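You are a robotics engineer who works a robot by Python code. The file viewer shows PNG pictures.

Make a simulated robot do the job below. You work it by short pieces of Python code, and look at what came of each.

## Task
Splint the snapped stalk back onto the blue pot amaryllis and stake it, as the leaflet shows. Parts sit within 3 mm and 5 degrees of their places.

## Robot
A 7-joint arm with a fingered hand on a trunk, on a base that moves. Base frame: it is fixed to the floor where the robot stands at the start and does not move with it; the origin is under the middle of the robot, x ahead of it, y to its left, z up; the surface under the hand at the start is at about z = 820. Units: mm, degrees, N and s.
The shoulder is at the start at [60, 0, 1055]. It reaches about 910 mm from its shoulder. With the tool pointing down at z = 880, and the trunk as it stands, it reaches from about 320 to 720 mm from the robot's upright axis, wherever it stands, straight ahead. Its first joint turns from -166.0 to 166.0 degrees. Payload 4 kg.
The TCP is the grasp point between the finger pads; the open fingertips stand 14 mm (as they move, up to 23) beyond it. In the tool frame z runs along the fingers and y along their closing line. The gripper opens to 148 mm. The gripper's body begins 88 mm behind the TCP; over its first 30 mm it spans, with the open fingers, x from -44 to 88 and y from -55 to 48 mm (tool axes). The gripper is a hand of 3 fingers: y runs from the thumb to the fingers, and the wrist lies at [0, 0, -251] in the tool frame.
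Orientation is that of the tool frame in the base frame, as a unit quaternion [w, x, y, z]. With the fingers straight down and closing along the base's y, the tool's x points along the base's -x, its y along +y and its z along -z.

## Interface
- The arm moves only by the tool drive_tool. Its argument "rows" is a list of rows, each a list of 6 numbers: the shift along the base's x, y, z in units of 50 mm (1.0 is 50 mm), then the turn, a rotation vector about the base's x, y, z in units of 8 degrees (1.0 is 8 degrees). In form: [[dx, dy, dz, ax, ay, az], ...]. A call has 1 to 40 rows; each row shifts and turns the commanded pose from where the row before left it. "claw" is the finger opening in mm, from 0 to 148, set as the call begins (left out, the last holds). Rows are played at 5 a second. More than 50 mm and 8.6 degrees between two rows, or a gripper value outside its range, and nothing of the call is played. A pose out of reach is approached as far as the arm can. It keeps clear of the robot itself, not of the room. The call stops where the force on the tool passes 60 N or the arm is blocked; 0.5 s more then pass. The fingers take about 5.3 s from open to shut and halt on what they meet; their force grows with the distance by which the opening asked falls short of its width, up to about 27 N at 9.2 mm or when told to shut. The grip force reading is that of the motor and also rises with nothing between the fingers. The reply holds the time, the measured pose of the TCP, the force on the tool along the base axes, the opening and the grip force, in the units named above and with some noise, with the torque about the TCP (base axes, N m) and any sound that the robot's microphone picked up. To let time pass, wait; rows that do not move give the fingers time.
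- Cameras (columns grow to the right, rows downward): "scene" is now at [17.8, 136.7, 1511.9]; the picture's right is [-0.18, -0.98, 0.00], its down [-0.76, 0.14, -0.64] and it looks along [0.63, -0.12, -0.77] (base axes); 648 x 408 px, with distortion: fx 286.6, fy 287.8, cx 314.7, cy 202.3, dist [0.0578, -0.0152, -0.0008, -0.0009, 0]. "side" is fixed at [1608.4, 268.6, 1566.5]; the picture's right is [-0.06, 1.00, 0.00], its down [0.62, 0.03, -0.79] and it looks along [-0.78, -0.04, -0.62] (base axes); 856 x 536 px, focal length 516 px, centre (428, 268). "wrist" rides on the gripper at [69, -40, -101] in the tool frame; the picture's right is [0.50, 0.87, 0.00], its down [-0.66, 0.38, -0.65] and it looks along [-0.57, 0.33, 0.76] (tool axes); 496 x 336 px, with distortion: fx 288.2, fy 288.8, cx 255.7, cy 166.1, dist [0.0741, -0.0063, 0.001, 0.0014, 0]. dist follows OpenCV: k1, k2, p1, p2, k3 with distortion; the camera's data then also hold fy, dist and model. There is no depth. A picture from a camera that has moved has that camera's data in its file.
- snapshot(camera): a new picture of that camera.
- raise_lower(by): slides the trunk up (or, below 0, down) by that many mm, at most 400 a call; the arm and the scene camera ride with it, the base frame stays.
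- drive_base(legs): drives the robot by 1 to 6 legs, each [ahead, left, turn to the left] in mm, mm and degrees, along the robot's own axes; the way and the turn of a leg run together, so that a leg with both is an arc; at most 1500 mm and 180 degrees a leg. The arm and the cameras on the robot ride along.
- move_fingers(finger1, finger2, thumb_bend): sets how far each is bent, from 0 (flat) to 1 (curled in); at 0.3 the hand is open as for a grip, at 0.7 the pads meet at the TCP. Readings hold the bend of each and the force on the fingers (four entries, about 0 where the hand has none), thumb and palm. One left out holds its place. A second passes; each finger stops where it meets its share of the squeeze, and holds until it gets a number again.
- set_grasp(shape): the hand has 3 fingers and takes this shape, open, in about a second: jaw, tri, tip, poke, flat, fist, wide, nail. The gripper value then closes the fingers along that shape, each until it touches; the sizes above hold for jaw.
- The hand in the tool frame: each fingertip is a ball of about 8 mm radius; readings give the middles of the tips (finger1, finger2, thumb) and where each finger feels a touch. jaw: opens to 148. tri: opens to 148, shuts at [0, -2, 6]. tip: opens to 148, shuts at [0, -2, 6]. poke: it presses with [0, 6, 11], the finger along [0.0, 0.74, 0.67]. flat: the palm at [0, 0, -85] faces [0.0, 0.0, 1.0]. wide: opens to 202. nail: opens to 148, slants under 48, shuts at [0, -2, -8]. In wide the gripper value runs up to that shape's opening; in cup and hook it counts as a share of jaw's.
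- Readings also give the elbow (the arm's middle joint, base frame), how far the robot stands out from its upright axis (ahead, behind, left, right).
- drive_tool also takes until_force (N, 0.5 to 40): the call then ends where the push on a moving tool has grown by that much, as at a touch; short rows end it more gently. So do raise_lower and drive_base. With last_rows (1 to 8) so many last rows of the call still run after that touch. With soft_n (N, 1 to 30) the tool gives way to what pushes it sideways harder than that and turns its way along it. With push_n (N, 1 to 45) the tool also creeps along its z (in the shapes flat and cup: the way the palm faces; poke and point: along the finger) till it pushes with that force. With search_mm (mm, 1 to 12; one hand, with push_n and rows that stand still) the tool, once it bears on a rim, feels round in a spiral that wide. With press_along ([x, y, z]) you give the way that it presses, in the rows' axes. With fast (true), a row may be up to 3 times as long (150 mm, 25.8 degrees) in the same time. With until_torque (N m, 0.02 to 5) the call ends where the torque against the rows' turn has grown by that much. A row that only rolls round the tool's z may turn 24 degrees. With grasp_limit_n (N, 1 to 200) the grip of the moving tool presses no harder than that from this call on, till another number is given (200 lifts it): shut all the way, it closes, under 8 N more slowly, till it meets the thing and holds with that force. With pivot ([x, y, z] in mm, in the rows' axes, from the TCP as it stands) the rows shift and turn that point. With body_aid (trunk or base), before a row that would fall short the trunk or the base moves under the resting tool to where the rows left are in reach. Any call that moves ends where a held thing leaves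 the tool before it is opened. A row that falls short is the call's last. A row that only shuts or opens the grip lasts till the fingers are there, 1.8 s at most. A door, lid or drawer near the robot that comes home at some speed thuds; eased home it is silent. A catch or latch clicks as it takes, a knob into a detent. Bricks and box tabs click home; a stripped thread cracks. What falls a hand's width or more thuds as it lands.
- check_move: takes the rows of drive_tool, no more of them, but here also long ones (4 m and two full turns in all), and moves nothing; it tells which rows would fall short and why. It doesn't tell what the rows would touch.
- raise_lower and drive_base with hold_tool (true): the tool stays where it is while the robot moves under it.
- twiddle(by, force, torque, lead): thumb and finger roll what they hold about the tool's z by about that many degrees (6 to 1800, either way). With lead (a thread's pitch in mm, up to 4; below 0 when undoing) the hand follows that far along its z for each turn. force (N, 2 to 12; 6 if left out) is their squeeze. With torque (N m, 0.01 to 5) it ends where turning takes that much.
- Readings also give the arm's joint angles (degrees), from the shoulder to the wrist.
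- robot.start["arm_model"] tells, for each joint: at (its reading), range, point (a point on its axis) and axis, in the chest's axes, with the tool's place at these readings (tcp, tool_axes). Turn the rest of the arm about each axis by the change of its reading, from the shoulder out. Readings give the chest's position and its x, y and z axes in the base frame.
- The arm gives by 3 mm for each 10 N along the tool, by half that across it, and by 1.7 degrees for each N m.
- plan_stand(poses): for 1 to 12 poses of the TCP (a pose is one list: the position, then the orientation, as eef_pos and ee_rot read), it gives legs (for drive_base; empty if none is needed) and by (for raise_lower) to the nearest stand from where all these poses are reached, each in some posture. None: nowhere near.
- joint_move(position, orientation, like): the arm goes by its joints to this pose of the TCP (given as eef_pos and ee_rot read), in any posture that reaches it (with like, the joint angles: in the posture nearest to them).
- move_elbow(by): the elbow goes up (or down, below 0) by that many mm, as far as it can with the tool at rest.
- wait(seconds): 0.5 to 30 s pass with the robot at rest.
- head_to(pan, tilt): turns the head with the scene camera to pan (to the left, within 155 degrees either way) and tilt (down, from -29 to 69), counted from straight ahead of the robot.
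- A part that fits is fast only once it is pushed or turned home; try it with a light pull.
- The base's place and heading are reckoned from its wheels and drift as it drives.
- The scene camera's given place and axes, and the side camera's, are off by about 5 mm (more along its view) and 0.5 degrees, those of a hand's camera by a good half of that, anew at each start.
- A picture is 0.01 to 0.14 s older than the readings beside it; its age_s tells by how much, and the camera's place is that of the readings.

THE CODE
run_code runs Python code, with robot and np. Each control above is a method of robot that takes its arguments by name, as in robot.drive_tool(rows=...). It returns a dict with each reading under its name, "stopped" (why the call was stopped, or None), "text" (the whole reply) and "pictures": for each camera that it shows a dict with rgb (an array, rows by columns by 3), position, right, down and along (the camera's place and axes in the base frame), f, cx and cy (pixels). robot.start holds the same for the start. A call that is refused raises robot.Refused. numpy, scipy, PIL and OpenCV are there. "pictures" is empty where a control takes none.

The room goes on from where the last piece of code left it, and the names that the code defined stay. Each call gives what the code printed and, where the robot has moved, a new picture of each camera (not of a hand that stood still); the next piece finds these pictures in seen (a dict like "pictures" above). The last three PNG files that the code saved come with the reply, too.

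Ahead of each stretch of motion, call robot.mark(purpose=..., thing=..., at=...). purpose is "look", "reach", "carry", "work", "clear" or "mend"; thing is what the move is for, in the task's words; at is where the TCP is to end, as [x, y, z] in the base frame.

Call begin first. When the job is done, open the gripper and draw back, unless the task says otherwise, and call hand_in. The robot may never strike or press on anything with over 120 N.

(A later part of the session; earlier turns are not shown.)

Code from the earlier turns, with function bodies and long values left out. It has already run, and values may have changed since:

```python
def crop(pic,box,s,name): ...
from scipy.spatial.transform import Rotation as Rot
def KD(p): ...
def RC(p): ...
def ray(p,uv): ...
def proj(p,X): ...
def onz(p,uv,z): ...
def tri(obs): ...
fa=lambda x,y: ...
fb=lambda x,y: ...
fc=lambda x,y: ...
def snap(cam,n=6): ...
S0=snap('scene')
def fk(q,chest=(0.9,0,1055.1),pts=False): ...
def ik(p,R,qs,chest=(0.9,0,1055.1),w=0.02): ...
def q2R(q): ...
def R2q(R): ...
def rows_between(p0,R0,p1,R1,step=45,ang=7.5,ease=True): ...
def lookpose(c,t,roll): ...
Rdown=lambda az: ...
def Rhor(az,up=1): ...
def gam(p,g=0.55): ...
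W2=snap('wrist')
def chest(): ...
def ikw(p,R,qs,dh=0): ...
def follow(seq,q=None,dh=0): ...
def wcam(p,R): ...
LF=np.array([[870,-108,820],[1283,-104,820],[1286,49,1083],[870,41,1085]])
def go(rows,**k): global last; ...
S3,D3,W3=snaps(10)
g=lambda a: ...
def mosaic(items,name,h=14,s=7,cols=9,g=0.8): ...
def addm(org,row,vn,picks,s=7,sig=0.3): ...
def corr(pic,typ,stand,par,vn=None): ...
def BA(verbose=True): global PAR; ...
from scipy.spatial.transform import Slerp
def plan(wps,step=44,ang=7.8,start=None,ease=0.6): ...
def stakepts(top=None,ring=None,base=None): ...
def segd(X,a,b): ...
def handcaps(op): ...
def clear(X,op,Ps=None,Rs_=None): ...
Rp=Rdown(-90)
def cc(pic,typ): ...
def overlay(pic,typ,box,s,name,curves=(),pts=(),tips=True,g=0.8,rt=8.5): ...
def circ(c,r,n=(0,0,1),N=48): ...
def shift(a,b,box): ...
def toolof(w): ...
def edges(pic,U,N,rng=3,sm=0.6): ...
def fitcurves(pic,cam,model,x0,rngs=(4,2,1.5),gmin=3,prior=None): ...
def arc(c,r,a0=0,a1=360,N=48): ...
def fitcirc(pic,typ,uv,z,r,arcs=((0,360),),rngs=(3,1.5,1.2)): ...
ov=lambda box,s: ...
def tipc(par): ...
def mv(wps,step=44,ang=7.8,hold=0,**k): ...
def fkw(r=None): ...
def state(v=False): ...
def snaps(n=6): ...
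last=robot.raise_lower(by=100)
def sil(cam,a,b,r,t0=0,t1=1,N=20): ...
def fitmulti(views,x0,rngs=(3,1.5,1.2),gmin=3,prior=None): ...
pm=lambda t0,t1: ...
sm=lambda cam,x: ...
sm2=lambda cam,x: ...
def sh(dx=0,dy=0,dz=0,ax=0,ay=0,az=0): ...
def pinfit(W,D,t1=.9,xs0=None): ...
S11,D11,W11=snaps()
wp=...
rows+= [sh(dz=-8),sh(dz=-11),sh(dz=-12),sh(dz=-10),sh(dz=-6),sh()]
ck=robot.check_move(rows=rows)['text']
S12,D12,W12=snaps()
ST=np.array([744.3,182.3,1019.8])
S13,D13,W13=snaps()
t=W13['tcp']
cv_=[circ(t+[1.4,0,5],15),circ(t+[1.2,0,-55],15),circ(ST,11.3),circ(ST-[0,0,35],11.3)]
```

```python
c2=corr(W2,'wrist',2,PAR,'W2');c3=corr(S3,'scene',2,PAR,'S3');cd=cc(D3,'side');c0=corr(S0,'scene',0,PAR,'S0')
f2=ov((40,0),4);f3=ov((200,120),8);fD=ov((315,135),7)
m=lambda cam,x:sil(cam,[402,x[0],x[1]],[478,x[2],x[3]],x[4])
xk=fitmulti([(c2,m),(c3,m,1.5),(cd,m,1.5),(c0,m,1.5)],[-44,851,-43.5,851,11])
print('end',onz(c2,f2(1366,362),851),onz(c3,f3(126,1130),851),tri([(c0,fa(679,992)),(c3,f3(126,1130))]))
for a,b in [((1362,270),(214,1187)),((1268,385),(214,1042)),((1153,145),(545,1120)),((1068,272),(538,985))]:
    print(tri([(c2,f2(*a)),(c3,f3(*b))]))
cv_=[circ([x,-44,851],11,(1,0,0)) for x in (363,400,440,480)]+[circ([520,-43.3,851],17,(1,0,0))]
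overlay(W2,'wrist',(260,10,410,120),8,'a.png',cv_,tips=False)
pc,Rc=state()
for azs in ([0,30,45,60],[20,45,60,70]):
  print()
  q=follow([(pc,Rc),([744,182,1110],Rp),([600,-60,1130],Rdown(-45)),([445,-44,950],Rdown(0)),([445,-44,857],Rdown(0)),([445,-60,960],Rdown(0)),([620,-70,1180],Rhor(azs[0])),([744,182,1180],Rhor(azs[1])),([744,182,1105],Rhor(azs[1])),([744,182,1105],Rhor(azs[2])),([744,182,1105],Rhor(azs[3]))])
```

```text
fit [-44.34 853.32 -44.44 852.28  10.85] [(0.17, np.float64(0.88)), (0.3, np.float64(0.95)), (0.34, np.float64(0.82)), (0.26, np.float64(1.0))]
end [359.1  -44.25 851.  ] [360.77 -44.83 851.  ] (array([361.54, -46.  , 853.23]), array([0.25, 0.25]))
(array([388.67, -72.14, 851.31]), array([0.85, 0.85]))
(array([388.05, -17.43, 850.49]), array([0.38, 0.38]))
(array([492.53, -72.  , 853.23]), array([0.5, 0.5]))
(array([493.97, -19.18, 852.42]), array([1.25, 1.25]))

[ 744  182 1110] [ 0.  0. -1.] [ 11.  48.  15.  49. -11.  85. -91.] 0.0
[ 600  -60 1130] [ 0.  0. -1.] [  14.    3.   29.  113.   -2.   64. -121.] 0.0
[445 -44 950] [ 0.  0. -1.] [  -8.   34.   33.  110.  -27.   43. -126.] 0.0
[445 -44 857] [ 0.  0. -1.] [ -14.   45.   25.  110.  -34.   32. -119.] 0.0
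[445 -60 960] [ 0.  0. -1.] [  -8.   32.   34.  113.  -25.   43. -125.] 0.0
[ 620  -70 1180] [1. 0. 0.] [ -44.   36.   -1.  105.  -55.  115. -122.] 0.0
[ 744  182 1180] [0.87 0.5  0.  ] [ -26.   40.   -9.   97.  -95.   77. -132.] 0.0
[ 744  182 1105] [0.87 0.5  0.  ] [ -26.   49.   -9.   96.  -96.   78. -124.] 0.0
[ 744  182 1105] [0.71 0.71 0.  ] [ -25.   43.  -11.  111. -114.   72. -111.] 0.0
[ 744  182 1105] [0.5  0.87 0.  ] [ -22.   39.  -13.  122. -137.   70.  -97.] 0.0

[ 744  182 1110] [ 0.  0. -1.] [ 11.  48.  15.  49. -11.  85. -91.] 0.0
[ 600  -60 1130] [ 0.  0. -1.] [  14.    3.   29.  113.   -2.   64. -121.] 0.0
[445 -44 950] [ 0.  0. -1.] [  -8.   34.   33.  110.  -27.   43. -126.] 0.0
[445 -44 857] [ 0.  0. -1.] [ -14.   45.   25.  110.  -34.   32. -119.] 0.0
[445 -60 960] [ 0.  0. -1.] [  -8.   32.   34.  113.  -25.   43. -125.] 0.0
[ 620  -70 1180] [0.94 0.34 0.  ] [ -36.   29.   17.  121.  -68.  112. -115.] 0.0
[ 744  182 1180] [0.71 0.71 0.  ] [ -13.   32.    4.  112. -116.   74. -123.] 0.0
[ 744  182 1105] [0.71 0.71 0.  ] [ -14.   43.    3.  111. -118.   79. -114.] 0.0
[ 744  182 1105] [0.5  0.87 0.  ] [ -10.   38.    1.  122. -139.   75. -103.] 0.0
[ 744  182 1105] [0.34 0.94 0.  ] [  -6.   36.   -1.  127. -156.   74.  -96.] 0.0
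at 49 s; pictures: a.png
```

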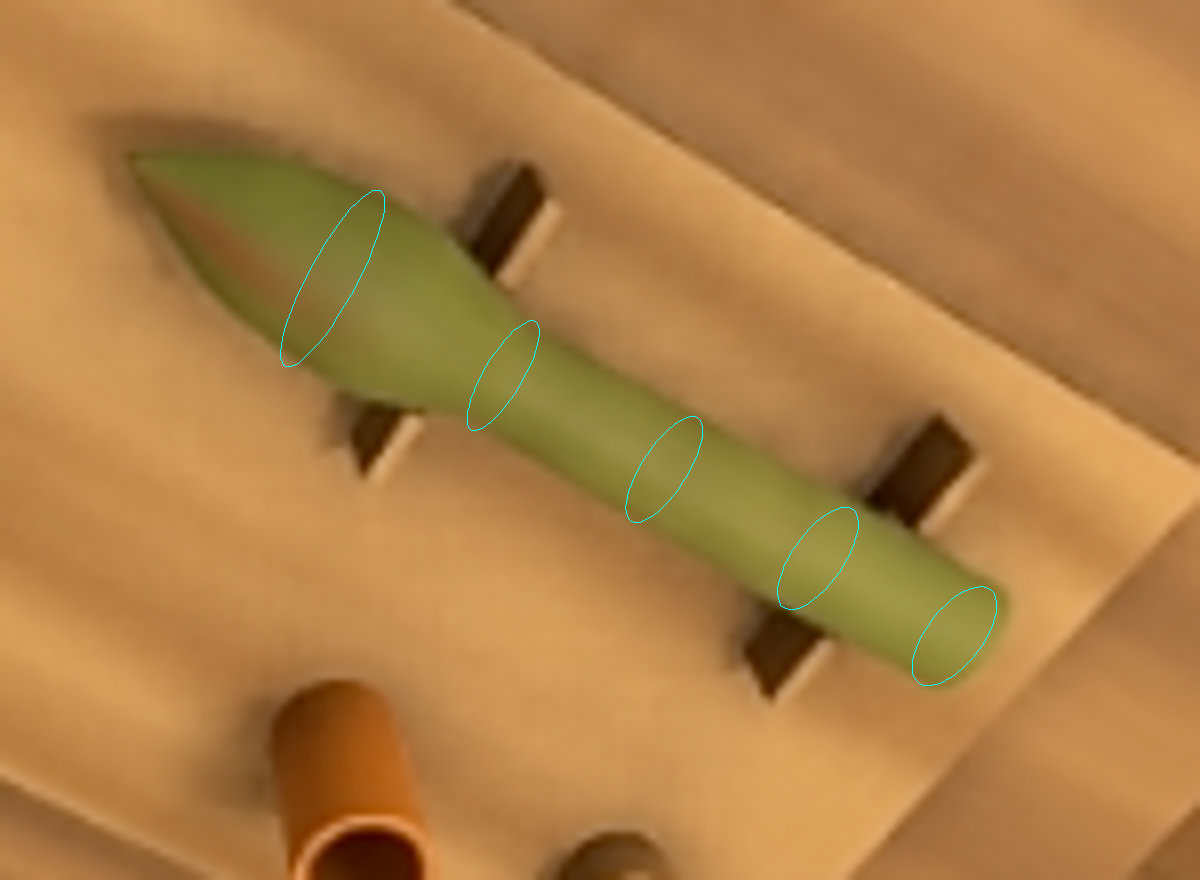

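```python
robot.mark(purpose="clear",thing="splint sleeve",at=[743,183,1110])
go([sh()],claw=46)
Rk=Rdown(0)
wp=[([743,181,1100],Rp),([725,130,1132],Rdown(-82)),([600,-90,1120],Rdown(-40)),([455,-85,1000],Rk),([441,-53.5,900],Rk)]
rows=plan(wp);print(clear(stakepts(),66),clear(np.array([[744,182,1065.]]),46))
ck=robot.check_move(rows=rows)['text'];print(ck)
robot.mark(purpose="reach",thing="snapped stalk",at=[441,-50,858])
if ck.startswith('every') and last['grip_width']>40: mv(wp,claw=66)
S14,D14,W14=snaps()
cw=cc(W14,'wrist');cd=cc(D14,'side')
xk2=fitmulti([(cw,lambda cam,x:sil(cam,[402,x[0],x[2]+.3],[478,x[1],x[2]-.3],11))],[-44.4,-44.4,852.5],rngs=(6,3,1.5))
cv_=[circ([x,-44.4,852.5],11,(1,0,0)) for x in (361.5,400,441,480)]
overlay(W14,'wrist',(100,0,400,200),5,'a.png',cv_)
overlay(D14,'side',(300,160,450,250),8,'b.png',cv_)
```

```text
clock: 50.2 | eef_pos: [743.9, 182.4, 1038.1] | ee_rot: [0.003, -0.706, 0.708, 0.003] | contact_force: [0.3, -0.5, 0.0] | mean force: [-0.19, -0.01, 1.04] | ft_torque: [0.01, -0.02, 0.03] | grip_width: 44.9 | grip_force: 0.0 | bend: [0.58, 0.58, 0.58] | finger forces: [0.1, 0.1, 0.0, 0.0, 0.0, 0.0] | fingertips: [[27.4, 15.0, 6.3], [-27.7, 14.8, 6.8], [-0.4, -30.6, 6.0]] | joint angles: [12.0, 48.9, 14.5, 59.4, -11.3, 72.5, -90.3] | elbow: [734.0, -138.6, 1350.1] | joints allow a turn about the tool's z of: [290.0, -90.0] | stops so far: 1
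[134. 138. 143. 138. 124. 112.  82.  70.  84.  97. 108. 101.  78.  57.  50.  60.  68.  49.  34.  35.  42.] [ 32.  22.  32.  50.  74. 100. 134. 170. 205. 234. 253. 261. 270. 284. 294. 293. 293. 291. 287. 283. 282.]
every row is in reach
fingertips at the last pose, as now bent (base frame): [[468.0, -68.0, 894.0], [414.0, -68.0, 894.0], [441.0, -22.0, 894.0]]
clock: 54.6 | eef_pos: [441.5, -52.8, 899.8] | ee_rot: [0.002, 1.0, 0.004, 0.001] | contact_force: [-0.4, 0.3, -0.1] | ft_torque: [0.01, 0.0, 0.0] | grip_width: 65.2 | grip_force: 0.1 | bend: [0.52, 0.52, 0.53] | finger forces: [0.1, 0.0, 0.0, 0.1, 0.0, 0.0] | fingertips: [[34.7, 20.3, 5.5], [-35.1, 19.6, 5.4], [0.3, -41.1, 6.2]] | joint angles: [-11.6, 39.9, 29.3, 111.7, -31.6, 36.7, -120.8] | elbow: [621.8, -178.6, 1390.8] | joints allow a turn about the tool's z of: [360.0, -80.0] | stops so far: 1
   at [440.33 -53.17 899.73] err [-0.67  0.33 -0.27] [-0.21 -0.09  0.51]
cam [439.12 -53.32 898.93] eef [441.5 -52.8 899.8] fk [440.37 -53.39 900.45]
fit [-43.86 -44.31 854.  ] [(0.28, np.float64(0.85))]
at 55 s; pictures: scene, wrist, side, a.png, b.png
```

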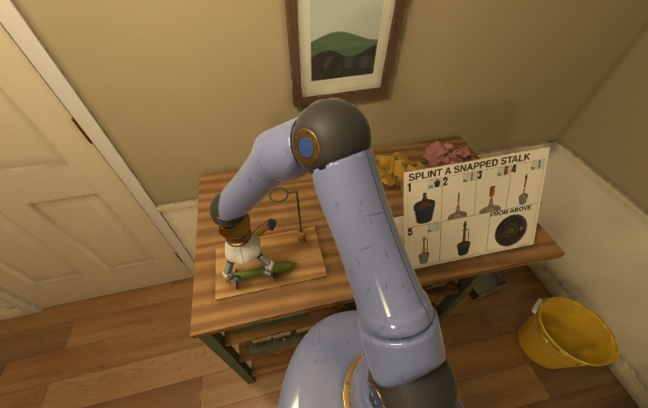

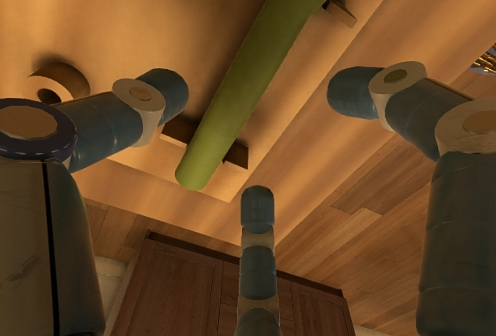

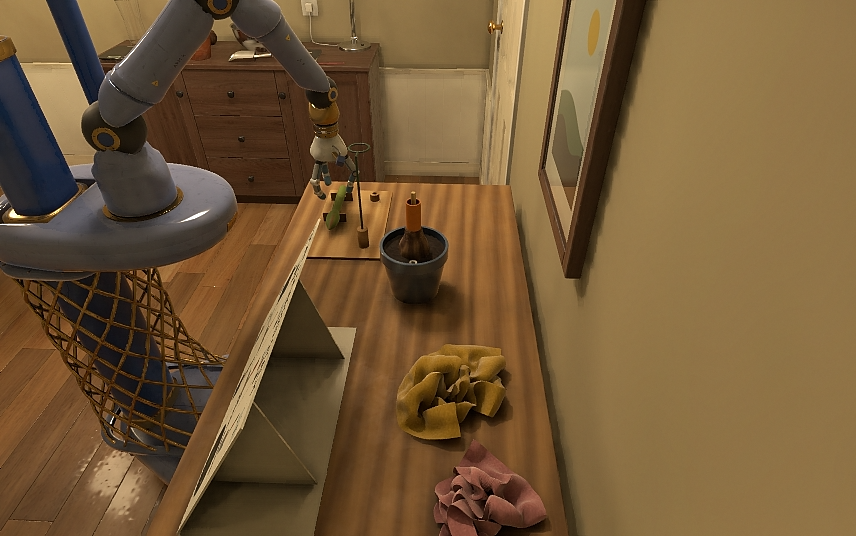

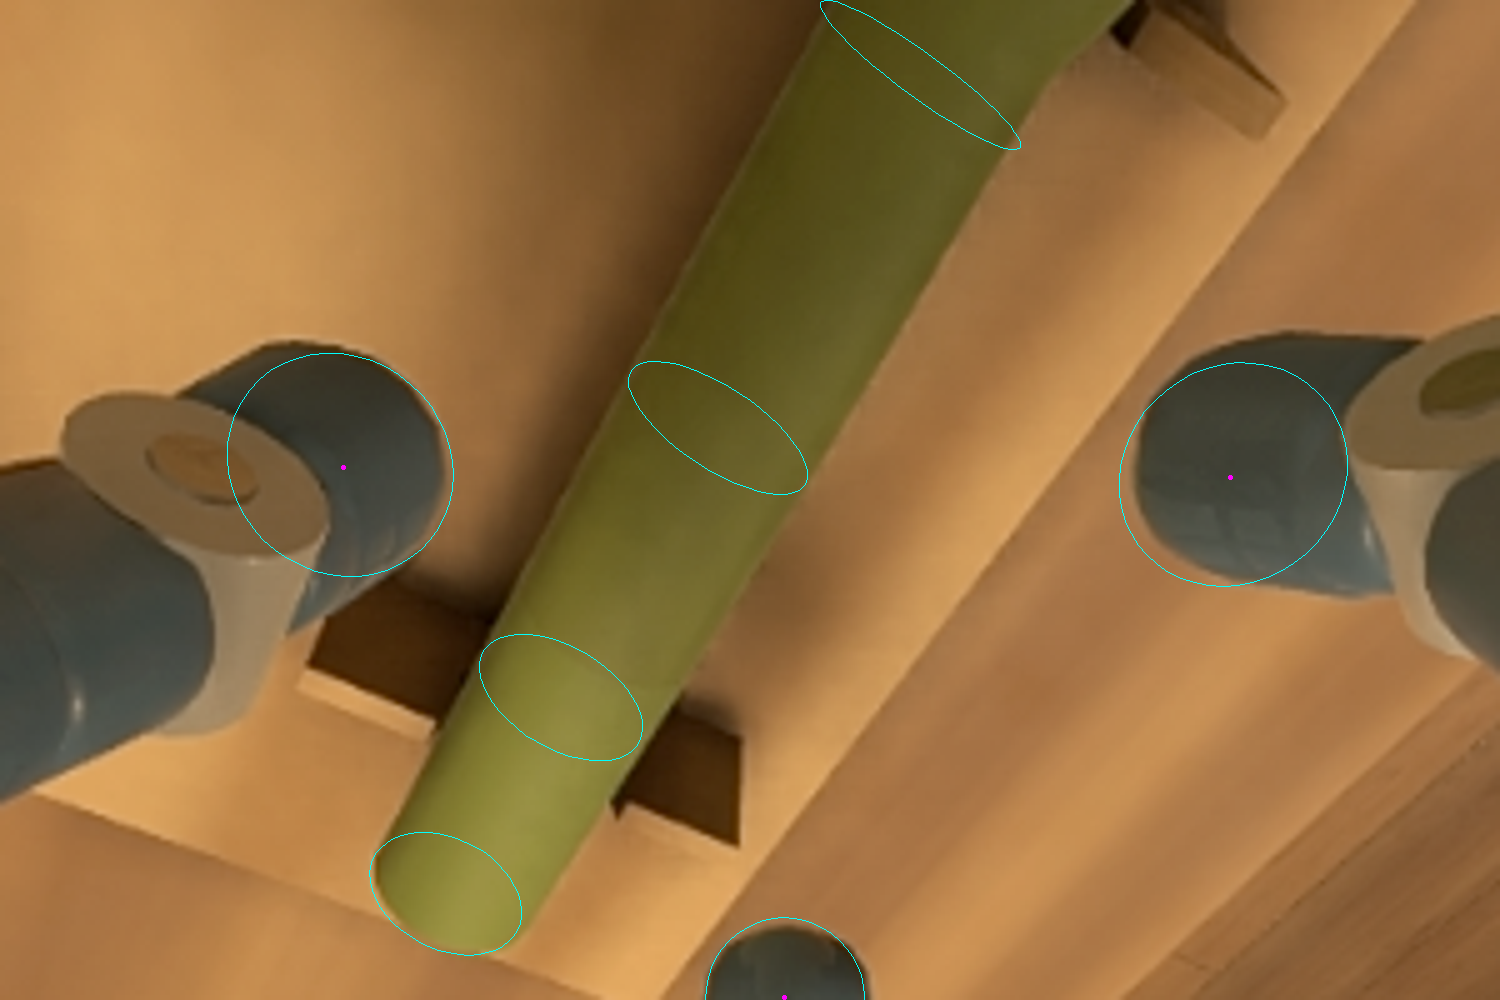

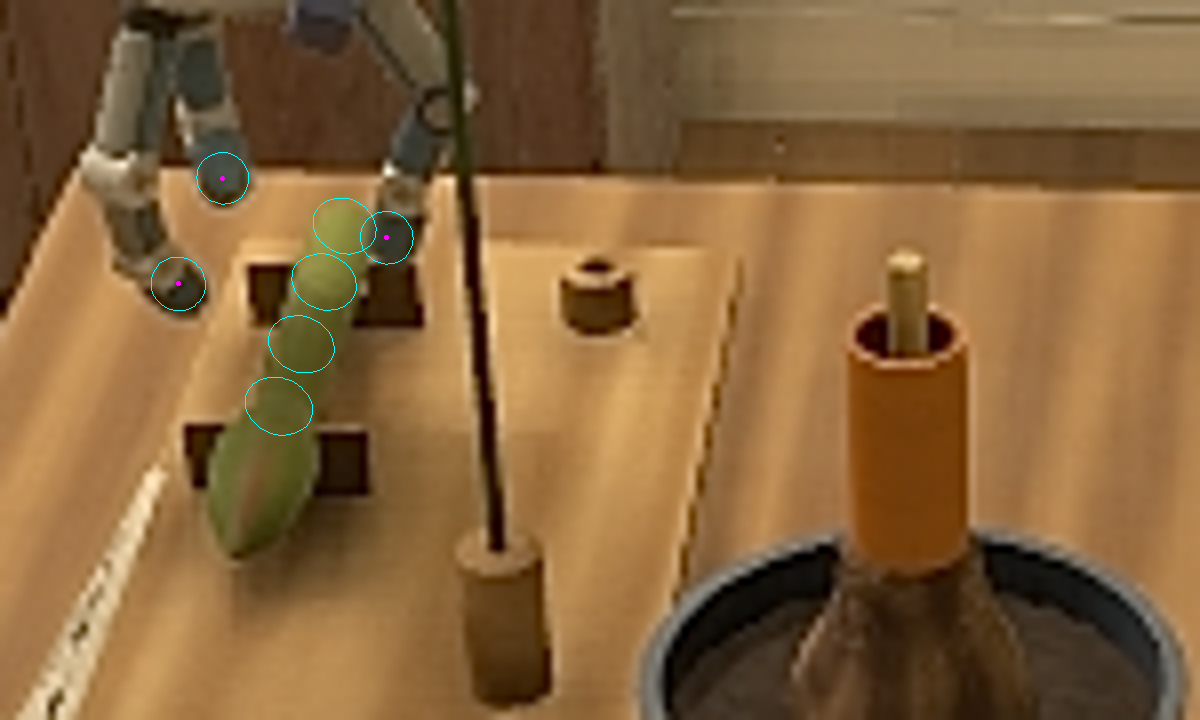

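```python
go([sh(.3,.3,-9,az=-.3),sh(.3,.5,-14,az=-.3),sh(0,.7,-13),sh(0,1,-6.3)],claw=56)
go([sh(),sh()],claw=0,grasp_limit_n=14)
S15,D15,W15=snaps()
overlay(W15,'wrist',(80,0,400,280),4,'a.png',cv_)
overlay(D15,'side',(300,160,380,250),10,'b.png',cv_)
```

```text
clock: 55.8 | eef_pos: [440.4, -50.6, 857.0] | ee_rot: [0.002, 1.0, 0.0, 0.001] | contact_force: [0.4, -0.2, -0.1] | ft_torque: [-0.03, -0.01, -0.01] | grip_width: 55.6 | grip_force: 0.1 | bend: [0.55, 0.55, 0.55] | finger forces: [0.0, 0.0, 0.0, 0.0, 0.0, 0.0] | fingertips: [[30.2, 18.4, 5.5], [-31.2, 19.0, 6.7], [-0.1, -35.4, 5.0]] | joint angles: [-14.5, 45.5, 25.3, 110.8, -35.2, 31.8, -117.6] | elbow: [603.7, -155.2, 1368.4] | joints allow a turn about the tool's z of: [360.0, -80.0] | stops so far: 1
clock: 59.1 | eef_pos: [440.4, -50.9, 856.8] | ee_rot: [0.002, 1.0, 0.0, 0.001] | contact_force: [-0.6, -0.9, 1.0] | mean force: [-0.11, -0.52, 0.09] | ft_torque: [-0.02, 0.02, -0.09] | grip_width: 22.2 | grip_force: 13.6 | bend: [0.69, 0.71, 0.61] | finger forces: [6.5, 12.3, 0.0, 0.0, 13.6, 0.0] | fingertips: [[11.2, 7.3, 1.9], [-1.8, 6.7, 4.2], [-0.2, -23.4, 5.5]] | touch: [[8.8, 3.7, 1.9], [-1.2, 2.4, 3.0], [0.2, -18.7, 3.7]] | joint angles: [-14.5, 45.4, 25.2, 110.9, -35.2, 31.7, -117.4] | elbow: [604.0, -156.2, 1368.4] | joints allow a turn about the tool's z of: [360.0, -80.0] | stops so far: 1
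cam [439.57 -51.11 855.93] eef [440.4 -50.9 856.8] fk [441.61 -51.36 856.65]
at 59 s; pictures: scene, wrist, side, a.png, b.png
```

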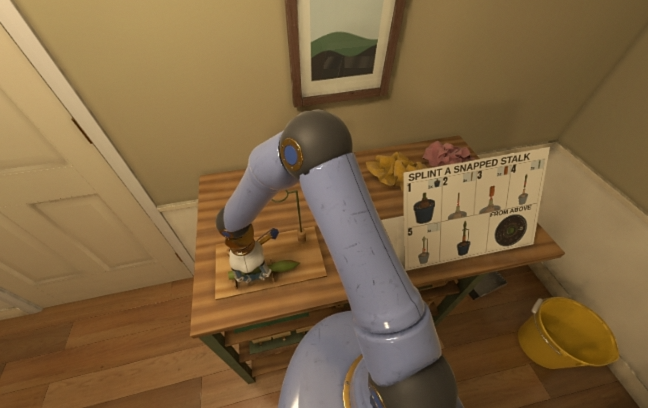

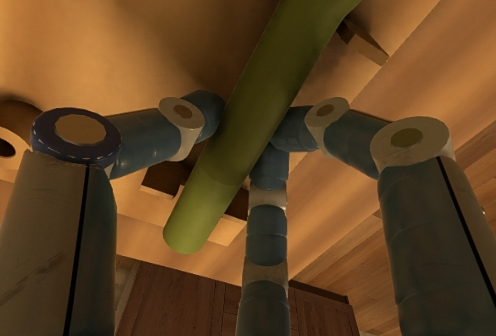

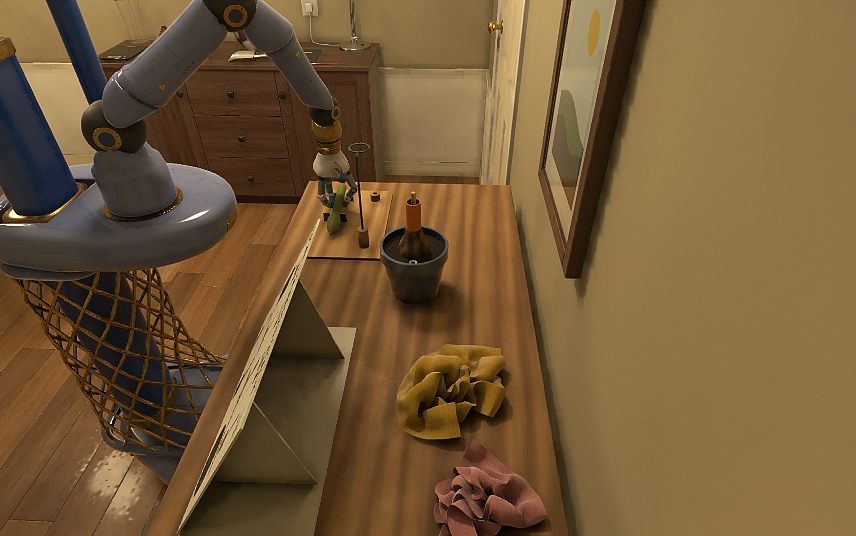

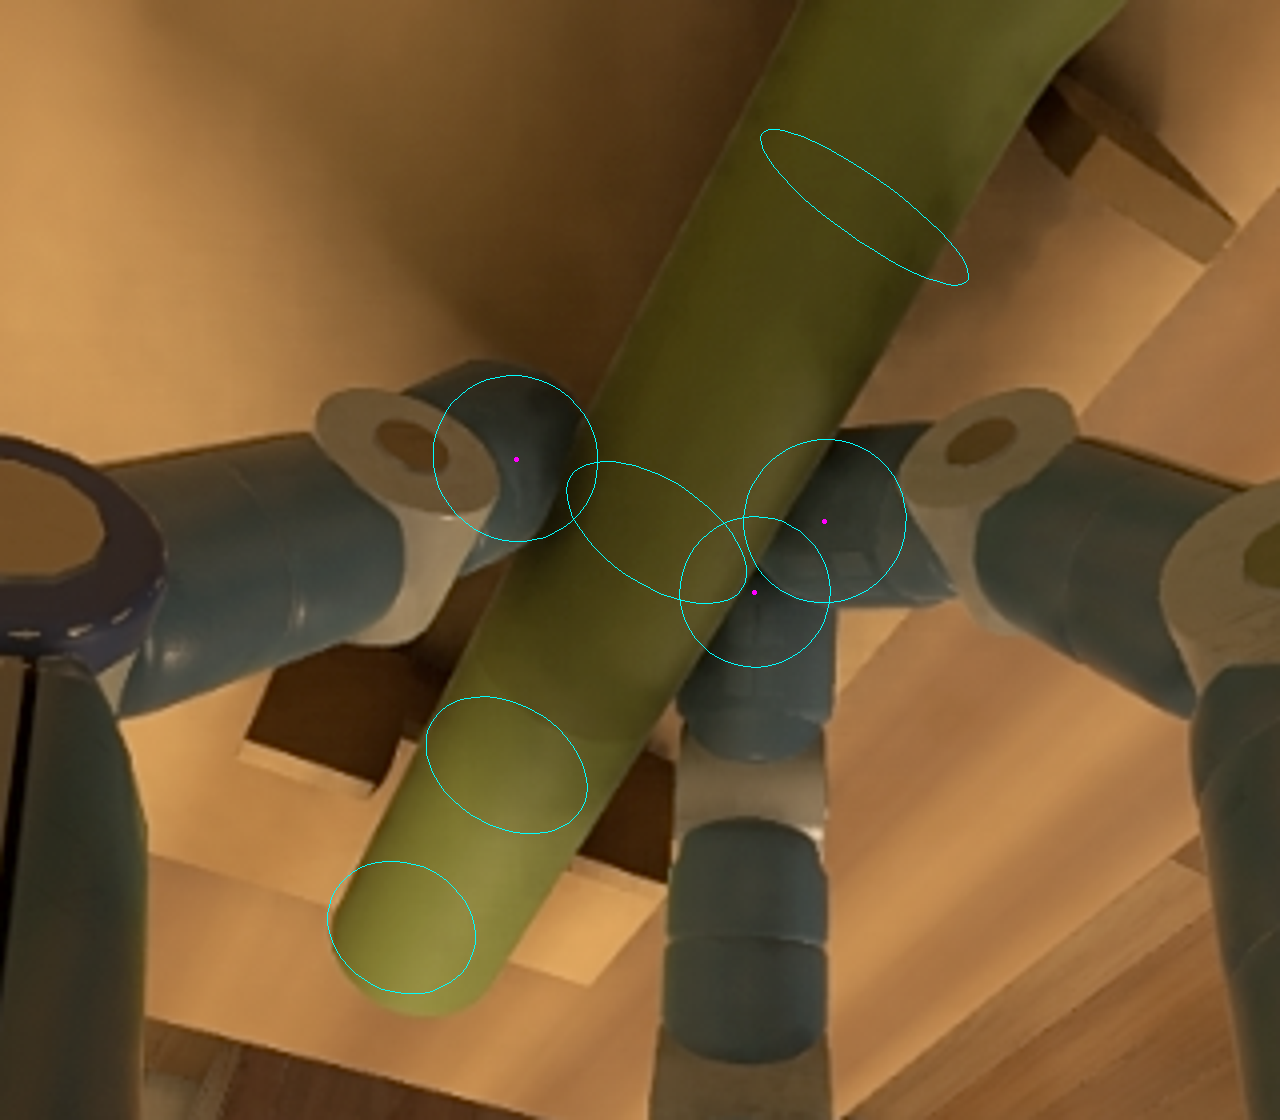

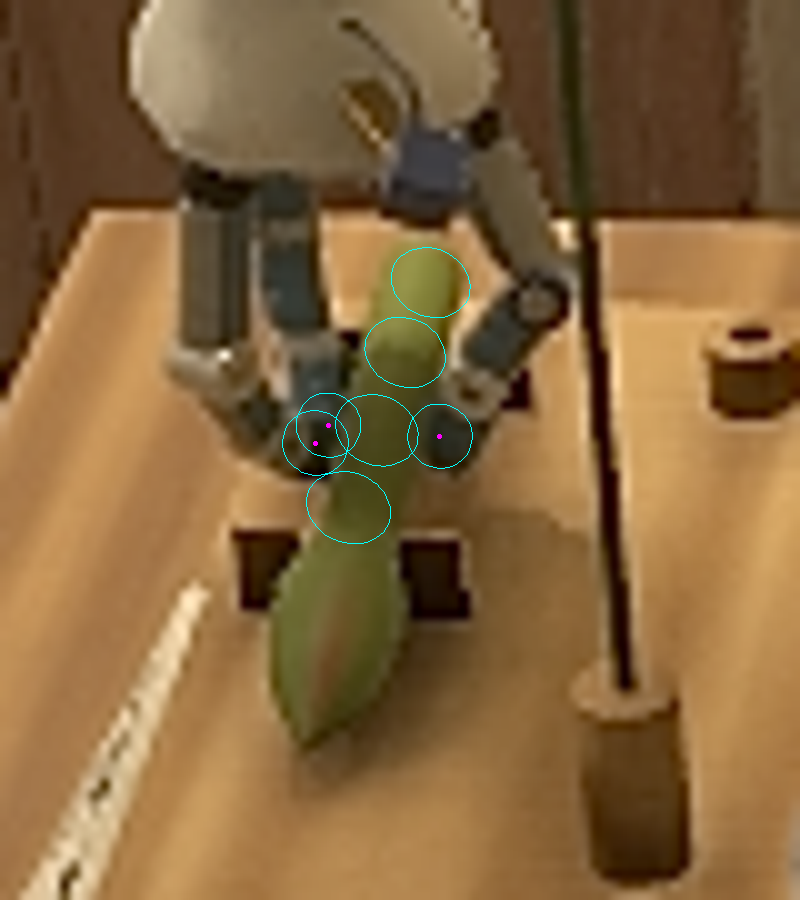

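```python
def stalkaxis(pic,x):
    u=np.array([1,x[2]/100,x[3]/100]);u/=np.linalg.norm(u);c=np.array([0,x[0],x[1]])
    return pic['tcp']+pic['R']@(c+u*x[4]),pic['R']@u
def stalkmodel(segs,end=True):
    def m(cam,x):
        e,u=stalkaxis(cam,x);out=[]
        for s in segs:
            c=sil(cam,e,e+u*100,11,s[0]/100,s[1]/100);out+=c if len(s)==2 else [c[s[2]]]
        if end:
            v=cam['position']-e;v-=u*(v@u);v/=np.linalg.norm(v);w=np.cross(u,v);t=np.radians(np.linspace(-80,80,24))
            out.append(e+11*(np.outer(np.cos(t),v)+np.outer(np.sin(t),w)))
        return out
    return m
cw=cc(W15,'wrist');cd=cc(D15,'side');cs=cc(S15,'scene')
tipD=ov((300,160),10)(307,750)
def tp(x):
    e,u=stalkaxis(cd,x);return (proj(cd,e+205*u)-tipD)
xk=fitmulti([(cw,stalkmodel([(2,112)]))],[-6,1,-3,3,-68],rngs=(10,6,3,1.5),gmin=1.5,prior=tp)
e,u=stalkaxis(W15,xk);print(e,u,e+205*u)
overlay(W15,'wrist',(80,0,400,280),4,'a.png',stalkmodel([(0,120)])(cw,xk))
overlay(S15,'scene',(205,215,325,305),10,'b.png',stalkmodel([(0,120)])(cs,xk),[e+205*u])
print(shift(D14,D15,(352,222,392,262)),shift(D14,D15,(366,186,392,206)))
```

```text
fit [ -9.5   -3.86  -2.47  10.53 -62.36] [(0.08, np.float64(0.86))]
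[378.53 -42.99 866.73] [ 0.99  0.02 -0.1 ] [582.38 -38.48 845.55]
[0.15 0.07] [0.48 0.06]
at 59 s; pictures: a.png, b.png
```

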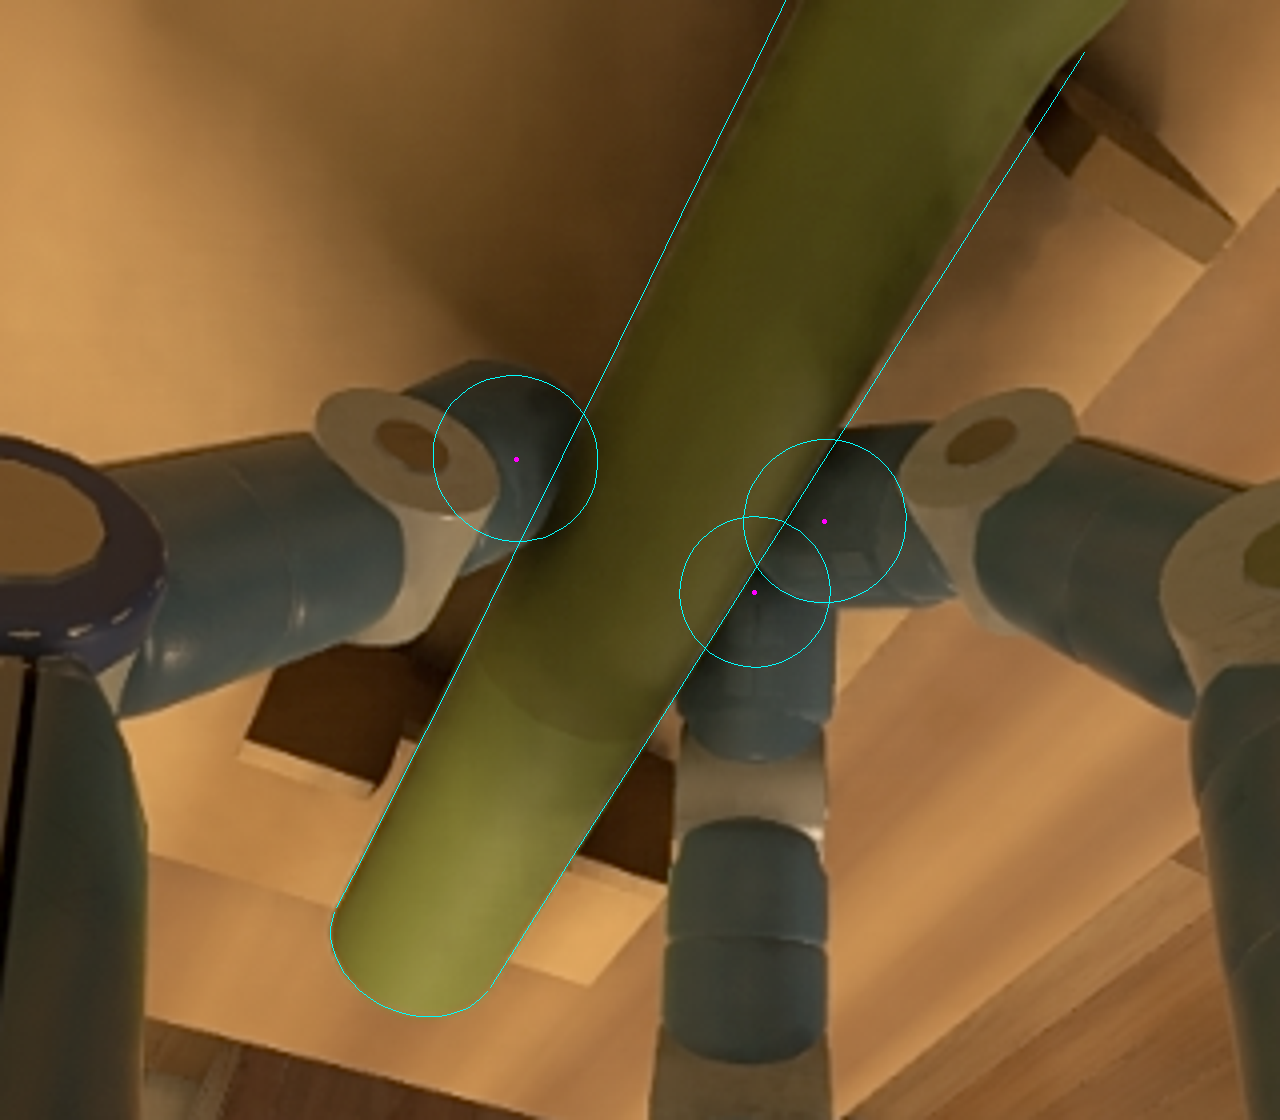

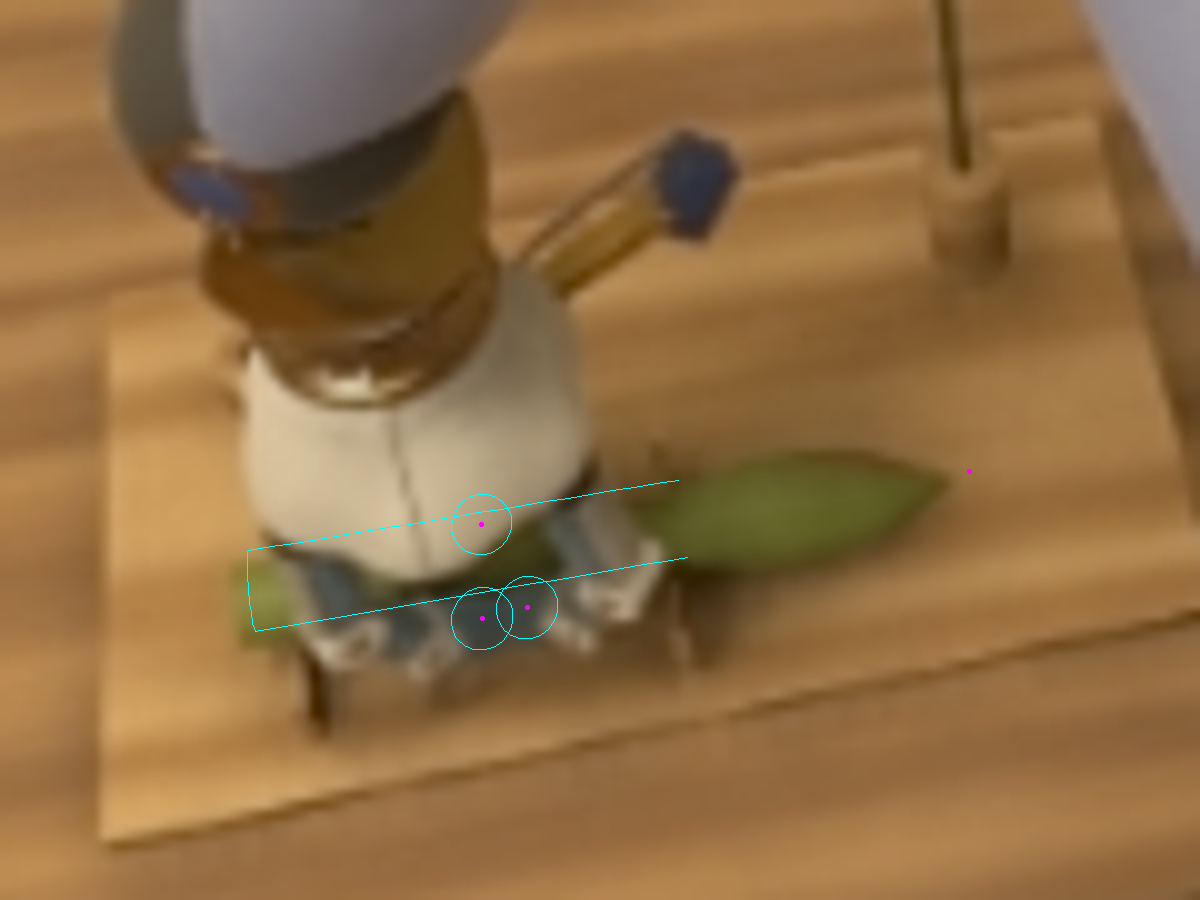

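```python
def cone(cam,e,u,s0,s1,r0,r1,N=16):
    A=sil(cam,e+u*s0,e+u*s1,r0,0,0,1);Bq=sil(cam,e+u*s0,e+u*s1,r1,1,1,1);return [np.linspace(a[0],b[0],N) for a,b in zip(A,Bq)]
RAD=[11.4,10.2]
def stalkmodel(segs,end=True):
    def m(cam,x):
        e,u=stalkaxis(cam,x);out=[];r0,r1=(x[5],x[6]) if len(x)>5 else RAD;rr=lambda s:np.interp(s,[46,112],[r0,r1])
        for s in segs:
            c=cone(cam,e,u,s[0],s[1],rr(s[0]),rr(s[1]));out+=c if len(s)==2 else [c[s[2]]]
        if end:
            v=cam['position']-e;v-=u*(v@u);v/=np.linalg.norm(v);w=np.cross(u,v);t=np.radians(np.linspace(-80,80,24))
            out.append(e+r0*(np.outer(np.cos(t),v)+np.outer(np.sin(t),w)))
        return out
    return m
c14=cc(W14,'wrist');c2_=dict(c2,tcp=W14['tcp'],R=W14['R']);c3_=dict(c3,tcp=W14['tcp'],R=W14['R']);cd_=dict(cc(D13,'side'),tcp=W14['tcp'],R=W14['R'])
M=stalkmodel([(2,44),(48,110)])
x14=fitmulti([(c14,M),(c2_,M,1.5),(c3_,M,1.5),(cd_,stalkmodel([(2,44),(48,110)],False),1.5)],[-9,47,1,1,-78,11.4,10.2],gmin=1.5);print(stalkaxis(W14,x14))
RAD=list(x14[5:])
robot.mark(purpose="carry",thing="snapped stalk",at=[744,182,1090])
go([sh(dz=5),sh(dz=10),sh(0,-1,15),sh(0,-4,18),sh(0,-5,12),sh(),sh()])
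S16,D16,W16=snaps()
for Wq in (W15,W16): xk=fitmulti([(cc(Wq,'wrist'),M)],[-8,0,-2,7,-68],rngs=(10,6,3,1.5),gmin=1.5)
e,u=stalkaxis(W16,xk)
overlay(W16,'wrist',(80,0,400,280),3,'a.png',M(cc(W16,'wrist'),xk))
overlay(D16,'side',(290,140,370,230),10,'b.png',M(cc(D16,'side'),xk),[e+205*u])
```

```text
fit [ -8.87  47.44   0.11  -0.31 -77.93  11.61  10.62] [(0.16, np.float64(0.95)), (0.17, np.float64(0.97)), (0.18, np.float64(0.91)), (0.43, np.float64(0.89))]
(array([362.39, -45.08, 851.89]), array([1.  , 0.01, 0.  ]))
clock: 60.9 | eef_pos: [439.4, -61.2, 916.1] | ee_rot: [0.002, 1.0, 0.0, 0.001] | contact_force: [0.6, 0.7, -0.8] | mean force: [0.17, 0.06, -0.36] | ft_torque: [0.01, 0.02, 0.02] | grip_width: 22.1 | grip_force: 13.8 | bend: [0.69, 0.72, 0.61] | finger forces: [6.0, 13.9, 0.0, 0.1, 16.9, 0.0] | fingertips: [[11.8, 6.3, 1.7], [-2.4, 6.5, 3.8], [-0.2, -23.4, 5.5]] | touch: [[9.9, 2.8, 2.7], [-0.6, 1.2, 2.3], [0.8, -20.4, 3.8]] | joint angles: [-10.7, 37.1, 31.1, 113.5, -30.4, 37.8, -120.0] | elbow: [623.5, -188.8, 1403.1] | joints allow a turn about the tool's z of: [360.0, -80.0] | stops so far: 1
cam [438.51 -62.42 916.99] eef [439.4 -61.2 916.1] fk [439.98 -63.32 916.65]
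fit [ -8.7   -0.47  -3.4    7.2  -68.8 ] [(0.12, np.float64(0.97))]
fit [ -9.81   0.01  -7.07  12.07 -68.35] [(0.12, np.float64(0.98))]
at 61 s; pictures: scene, wrist, side, a.png, b.png
```

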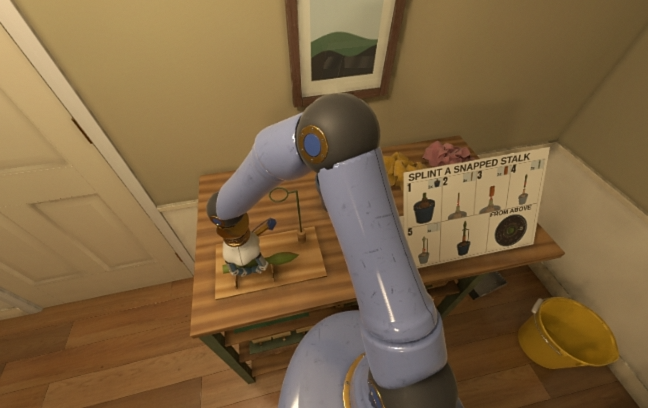

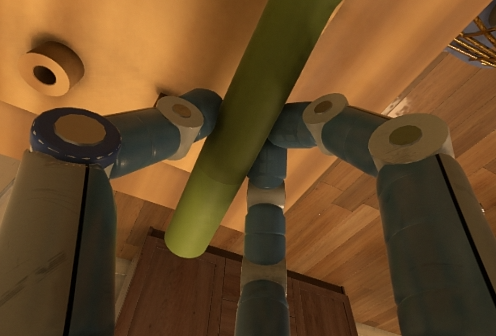

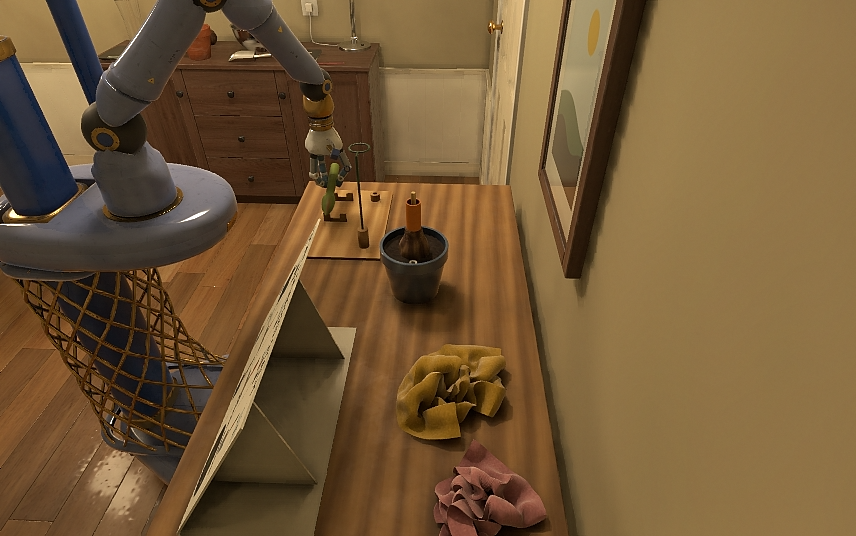

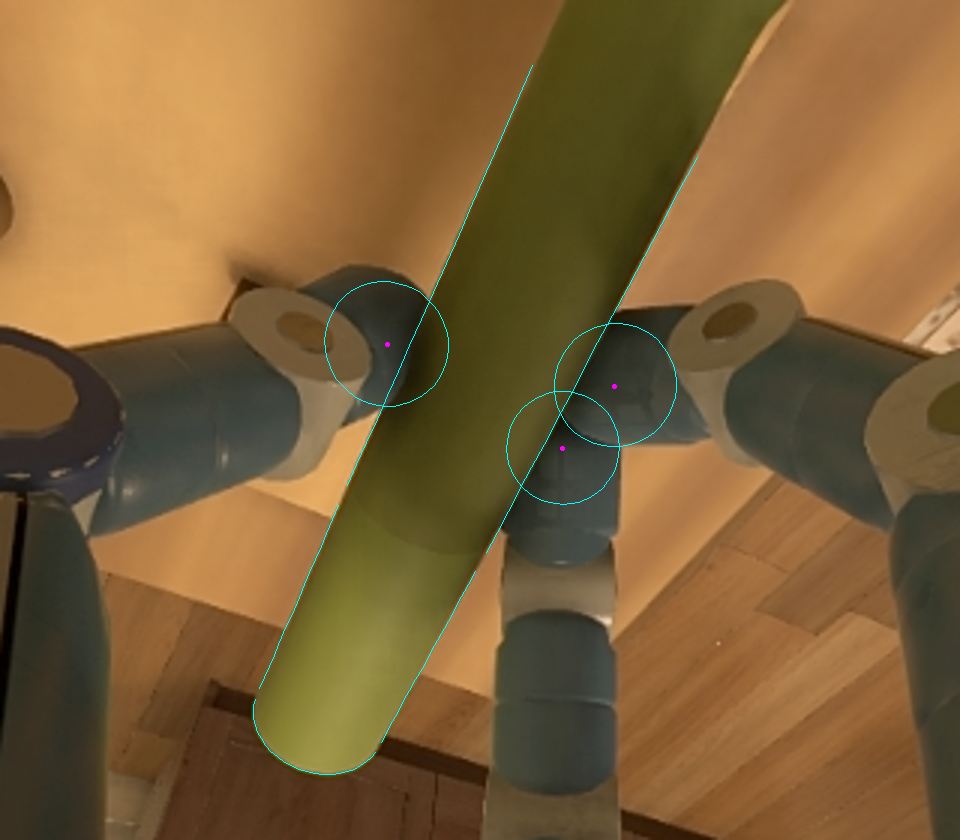

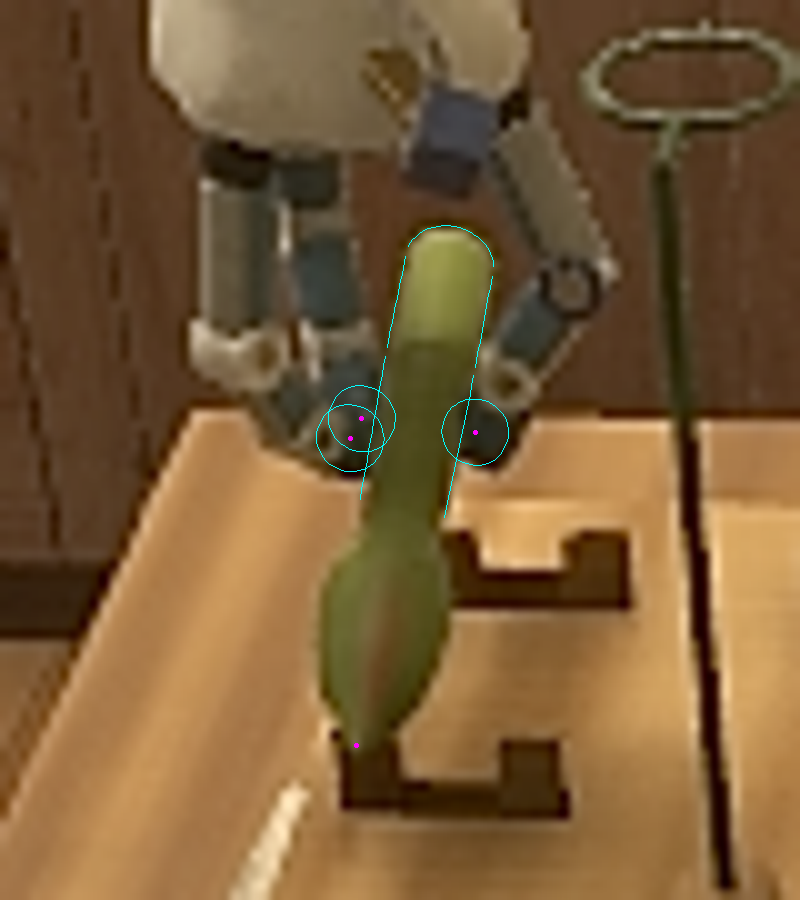

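```python
def align(a,b):
    a=np.array(a,float)/np.linalg.norm(a);b=np.array(b,float)/np.linalg.norm(b);c=np.cross(a,b);return Rot.from_rotvec(c/np.linalg.norm(c)*np.arctan2(np.linalg.norm(c),a@b)).as_matrix()
ut=np.array([1,-.08,.125]);ut/=np.linalg.norm(ut);et=np.array([0,-9.8,0])-68.3*ut
def Rstalk(az): R=Rhor(az);return align(R@ut,[0,0,1])@R
pc,Rc=state()
leafpts=np.array([LF[0]+(LF[3]-LF[0])*t+np.array([dx+6,-9,0]) for t in np.linspace(0,1,15) for dx in (0,40,80)])
for az in (62,66,70):
    Ru=Rstalk(az);sl=Slerp([0,1],Rot.from_matrix([Rc,Ru]));Sl=lambda t:sl(t).as_matrix()
    tcp_at=lambda z:np.array([744.2,182.6,z])-Ru@et
    wp=[([470,-90,1010],Sl(.2)),([610,-50,1160],Sl(.62)),([715,110,1190],Sl(.96)),(tcp_at(1098),Ru),(tcp_at(1078),Ru)]
    rows=plan(wp+[(tcp_at(1020),Ru)],step=36,ang=6.5);print(az,len(rows),clear(stakepts(),22),clear(leafpts,22).min(),min(min(segd(stakepts(),p+R@et,p+R@(et+205*ut))) for p,R in zip(plan.P,plan.R)))
    follow([(pc,Rc)]+wp+[(tcp_at(1020),Ru)])
    print(robot.check_move(rows=rows)['text'])
```

```text
62 24 [ 37.  38.  53.  74.  96.  94.  86.  82.  82.  87.  96. 107. 116. 118. 113. 110. 105.  97.  87.  81.  72.  53.  38.  33.  33.] 127.0 79.37538309112735
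[ 470  -90 1010] [ 0.27  0.21 -0.94] [ -21.   21.   30.  119.  -39.   54. -113.] 0.0
[ 610  -50 1160] [ 0.59  0.65 -0.48] [ -23.    2.   26.  135.  -70.   70. -118.] 0.0
[ 715  110 1190] [0.5  0.86 0.06] [ -10.   21.    9.  135. -133.   80. -103.] 0.0
[ 753.  178. 1166.] [0.47 0.87 0.12] [  -5.   33.    4.  124. -145.   79. -100.] 0.0
[ 753.  178. 1146.] [0.47 0.87 0.12] [  -5.   36.    4.  124. -145.   82.  -99.] 0.0
[ 753.  178. 1088.] [0.47 0.87 0.12] [  -5.   46.    3.  122. -146.   88.  -94.] 0.0
every row is in reach
fingertips at the last pose, as now bent (base frame): [[761.0, 177.0, 1100.0], [762.0, 181.0, 1087.0], [736.0, 196.0, 1091.0]]
66 24 [ 37.  38.  53.  74.  97.  95.  87.  83.  83.  87.  96. 107. 116. 118. 114. 110. 107. 101.  91.  86.  83.  65.  51.  47.  46.] 119.0 80.19639797187762
[ 470  -90 1010] [ 0.27  0.22 -0.94] [ -21.   21.   30.  120.  -39.   53. -113.] 0.0
[ 610  -50 1160] [ 0.56  0.68 -0.47] [ -23.   -0.   26.  137.  -72.   68. -118.] 0.0
[ 715  110 1190] [0.44 0.89 0.06] [  -8.   20.    9.  138. -139.   78. -100.] 0.0
[ 753.  179. 1166.] [0.41 0.9  0.12] [  -3.   32.    3.  126. -151.   79.  -97.] 0.0
[ 753.  179. 1146.] [0.41 0.9  0.12] [  -3.   35.    3.  126. -152.   81.  -96.] 0.0
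[ 753.  179. 1088.] [0.41 0.9  0.12] [  -3.   45.    3.  123. -152.   88.  -93.] 0.0
every row is in reach
fingertips at the last pose, as now bent (base frame): [[762.0, 178.0, 1100.0], [762.0, 182.0, 1086.0], [736.0, 196.0, 1091.0]]
70 25 [ 37.  38.  52.  72.  94.  97.  89.  84.  83.  85.  92. 102. 112. 118. 117. 112. 110. 109. 102.  94.  91.  90.  77.  65.  60.  59.] 111.0 80.3348412057416
[ 470  -90 1010] [ 0.26  0.23 -0.94] [ -21.   20.   30.  121.  -40.   52. -113.] 0.0
[ 610  -50 1160] [ 0.52  0.71 -0.47] [ -22.   -2.   26.  139.  -74.   65. -117.] 0.0
[ 715  110 1190] [0.38 0.92 0.06] [  -5.   19.    8.  140. -145.   77.  -98.] 0.0
[ 753.  179. 1166.] [0.34 0.93 0.12] [  -1.   31.    3.  127. -158.   78.  -95.] 0.0
[ 753.  179. 1146.] [0.34 0.93 0.12] [  -1.   35.    3.  127. -158.   81.  -94.] 0.0
[ 753.  179. 1088.] [0.34 0.93 0.12] [  -1.   45.    3.  125. -159.   88.  -91.] 0.0
every row is in reach
fingertips at the last pose, as now bent (base frame): [[762.0, 179.0, 1100.0], [762.0, 183.0, 1086.0], [735.0, 195.0, 1091.0]]
at 61 s; pictures: scene, wrist, side
```

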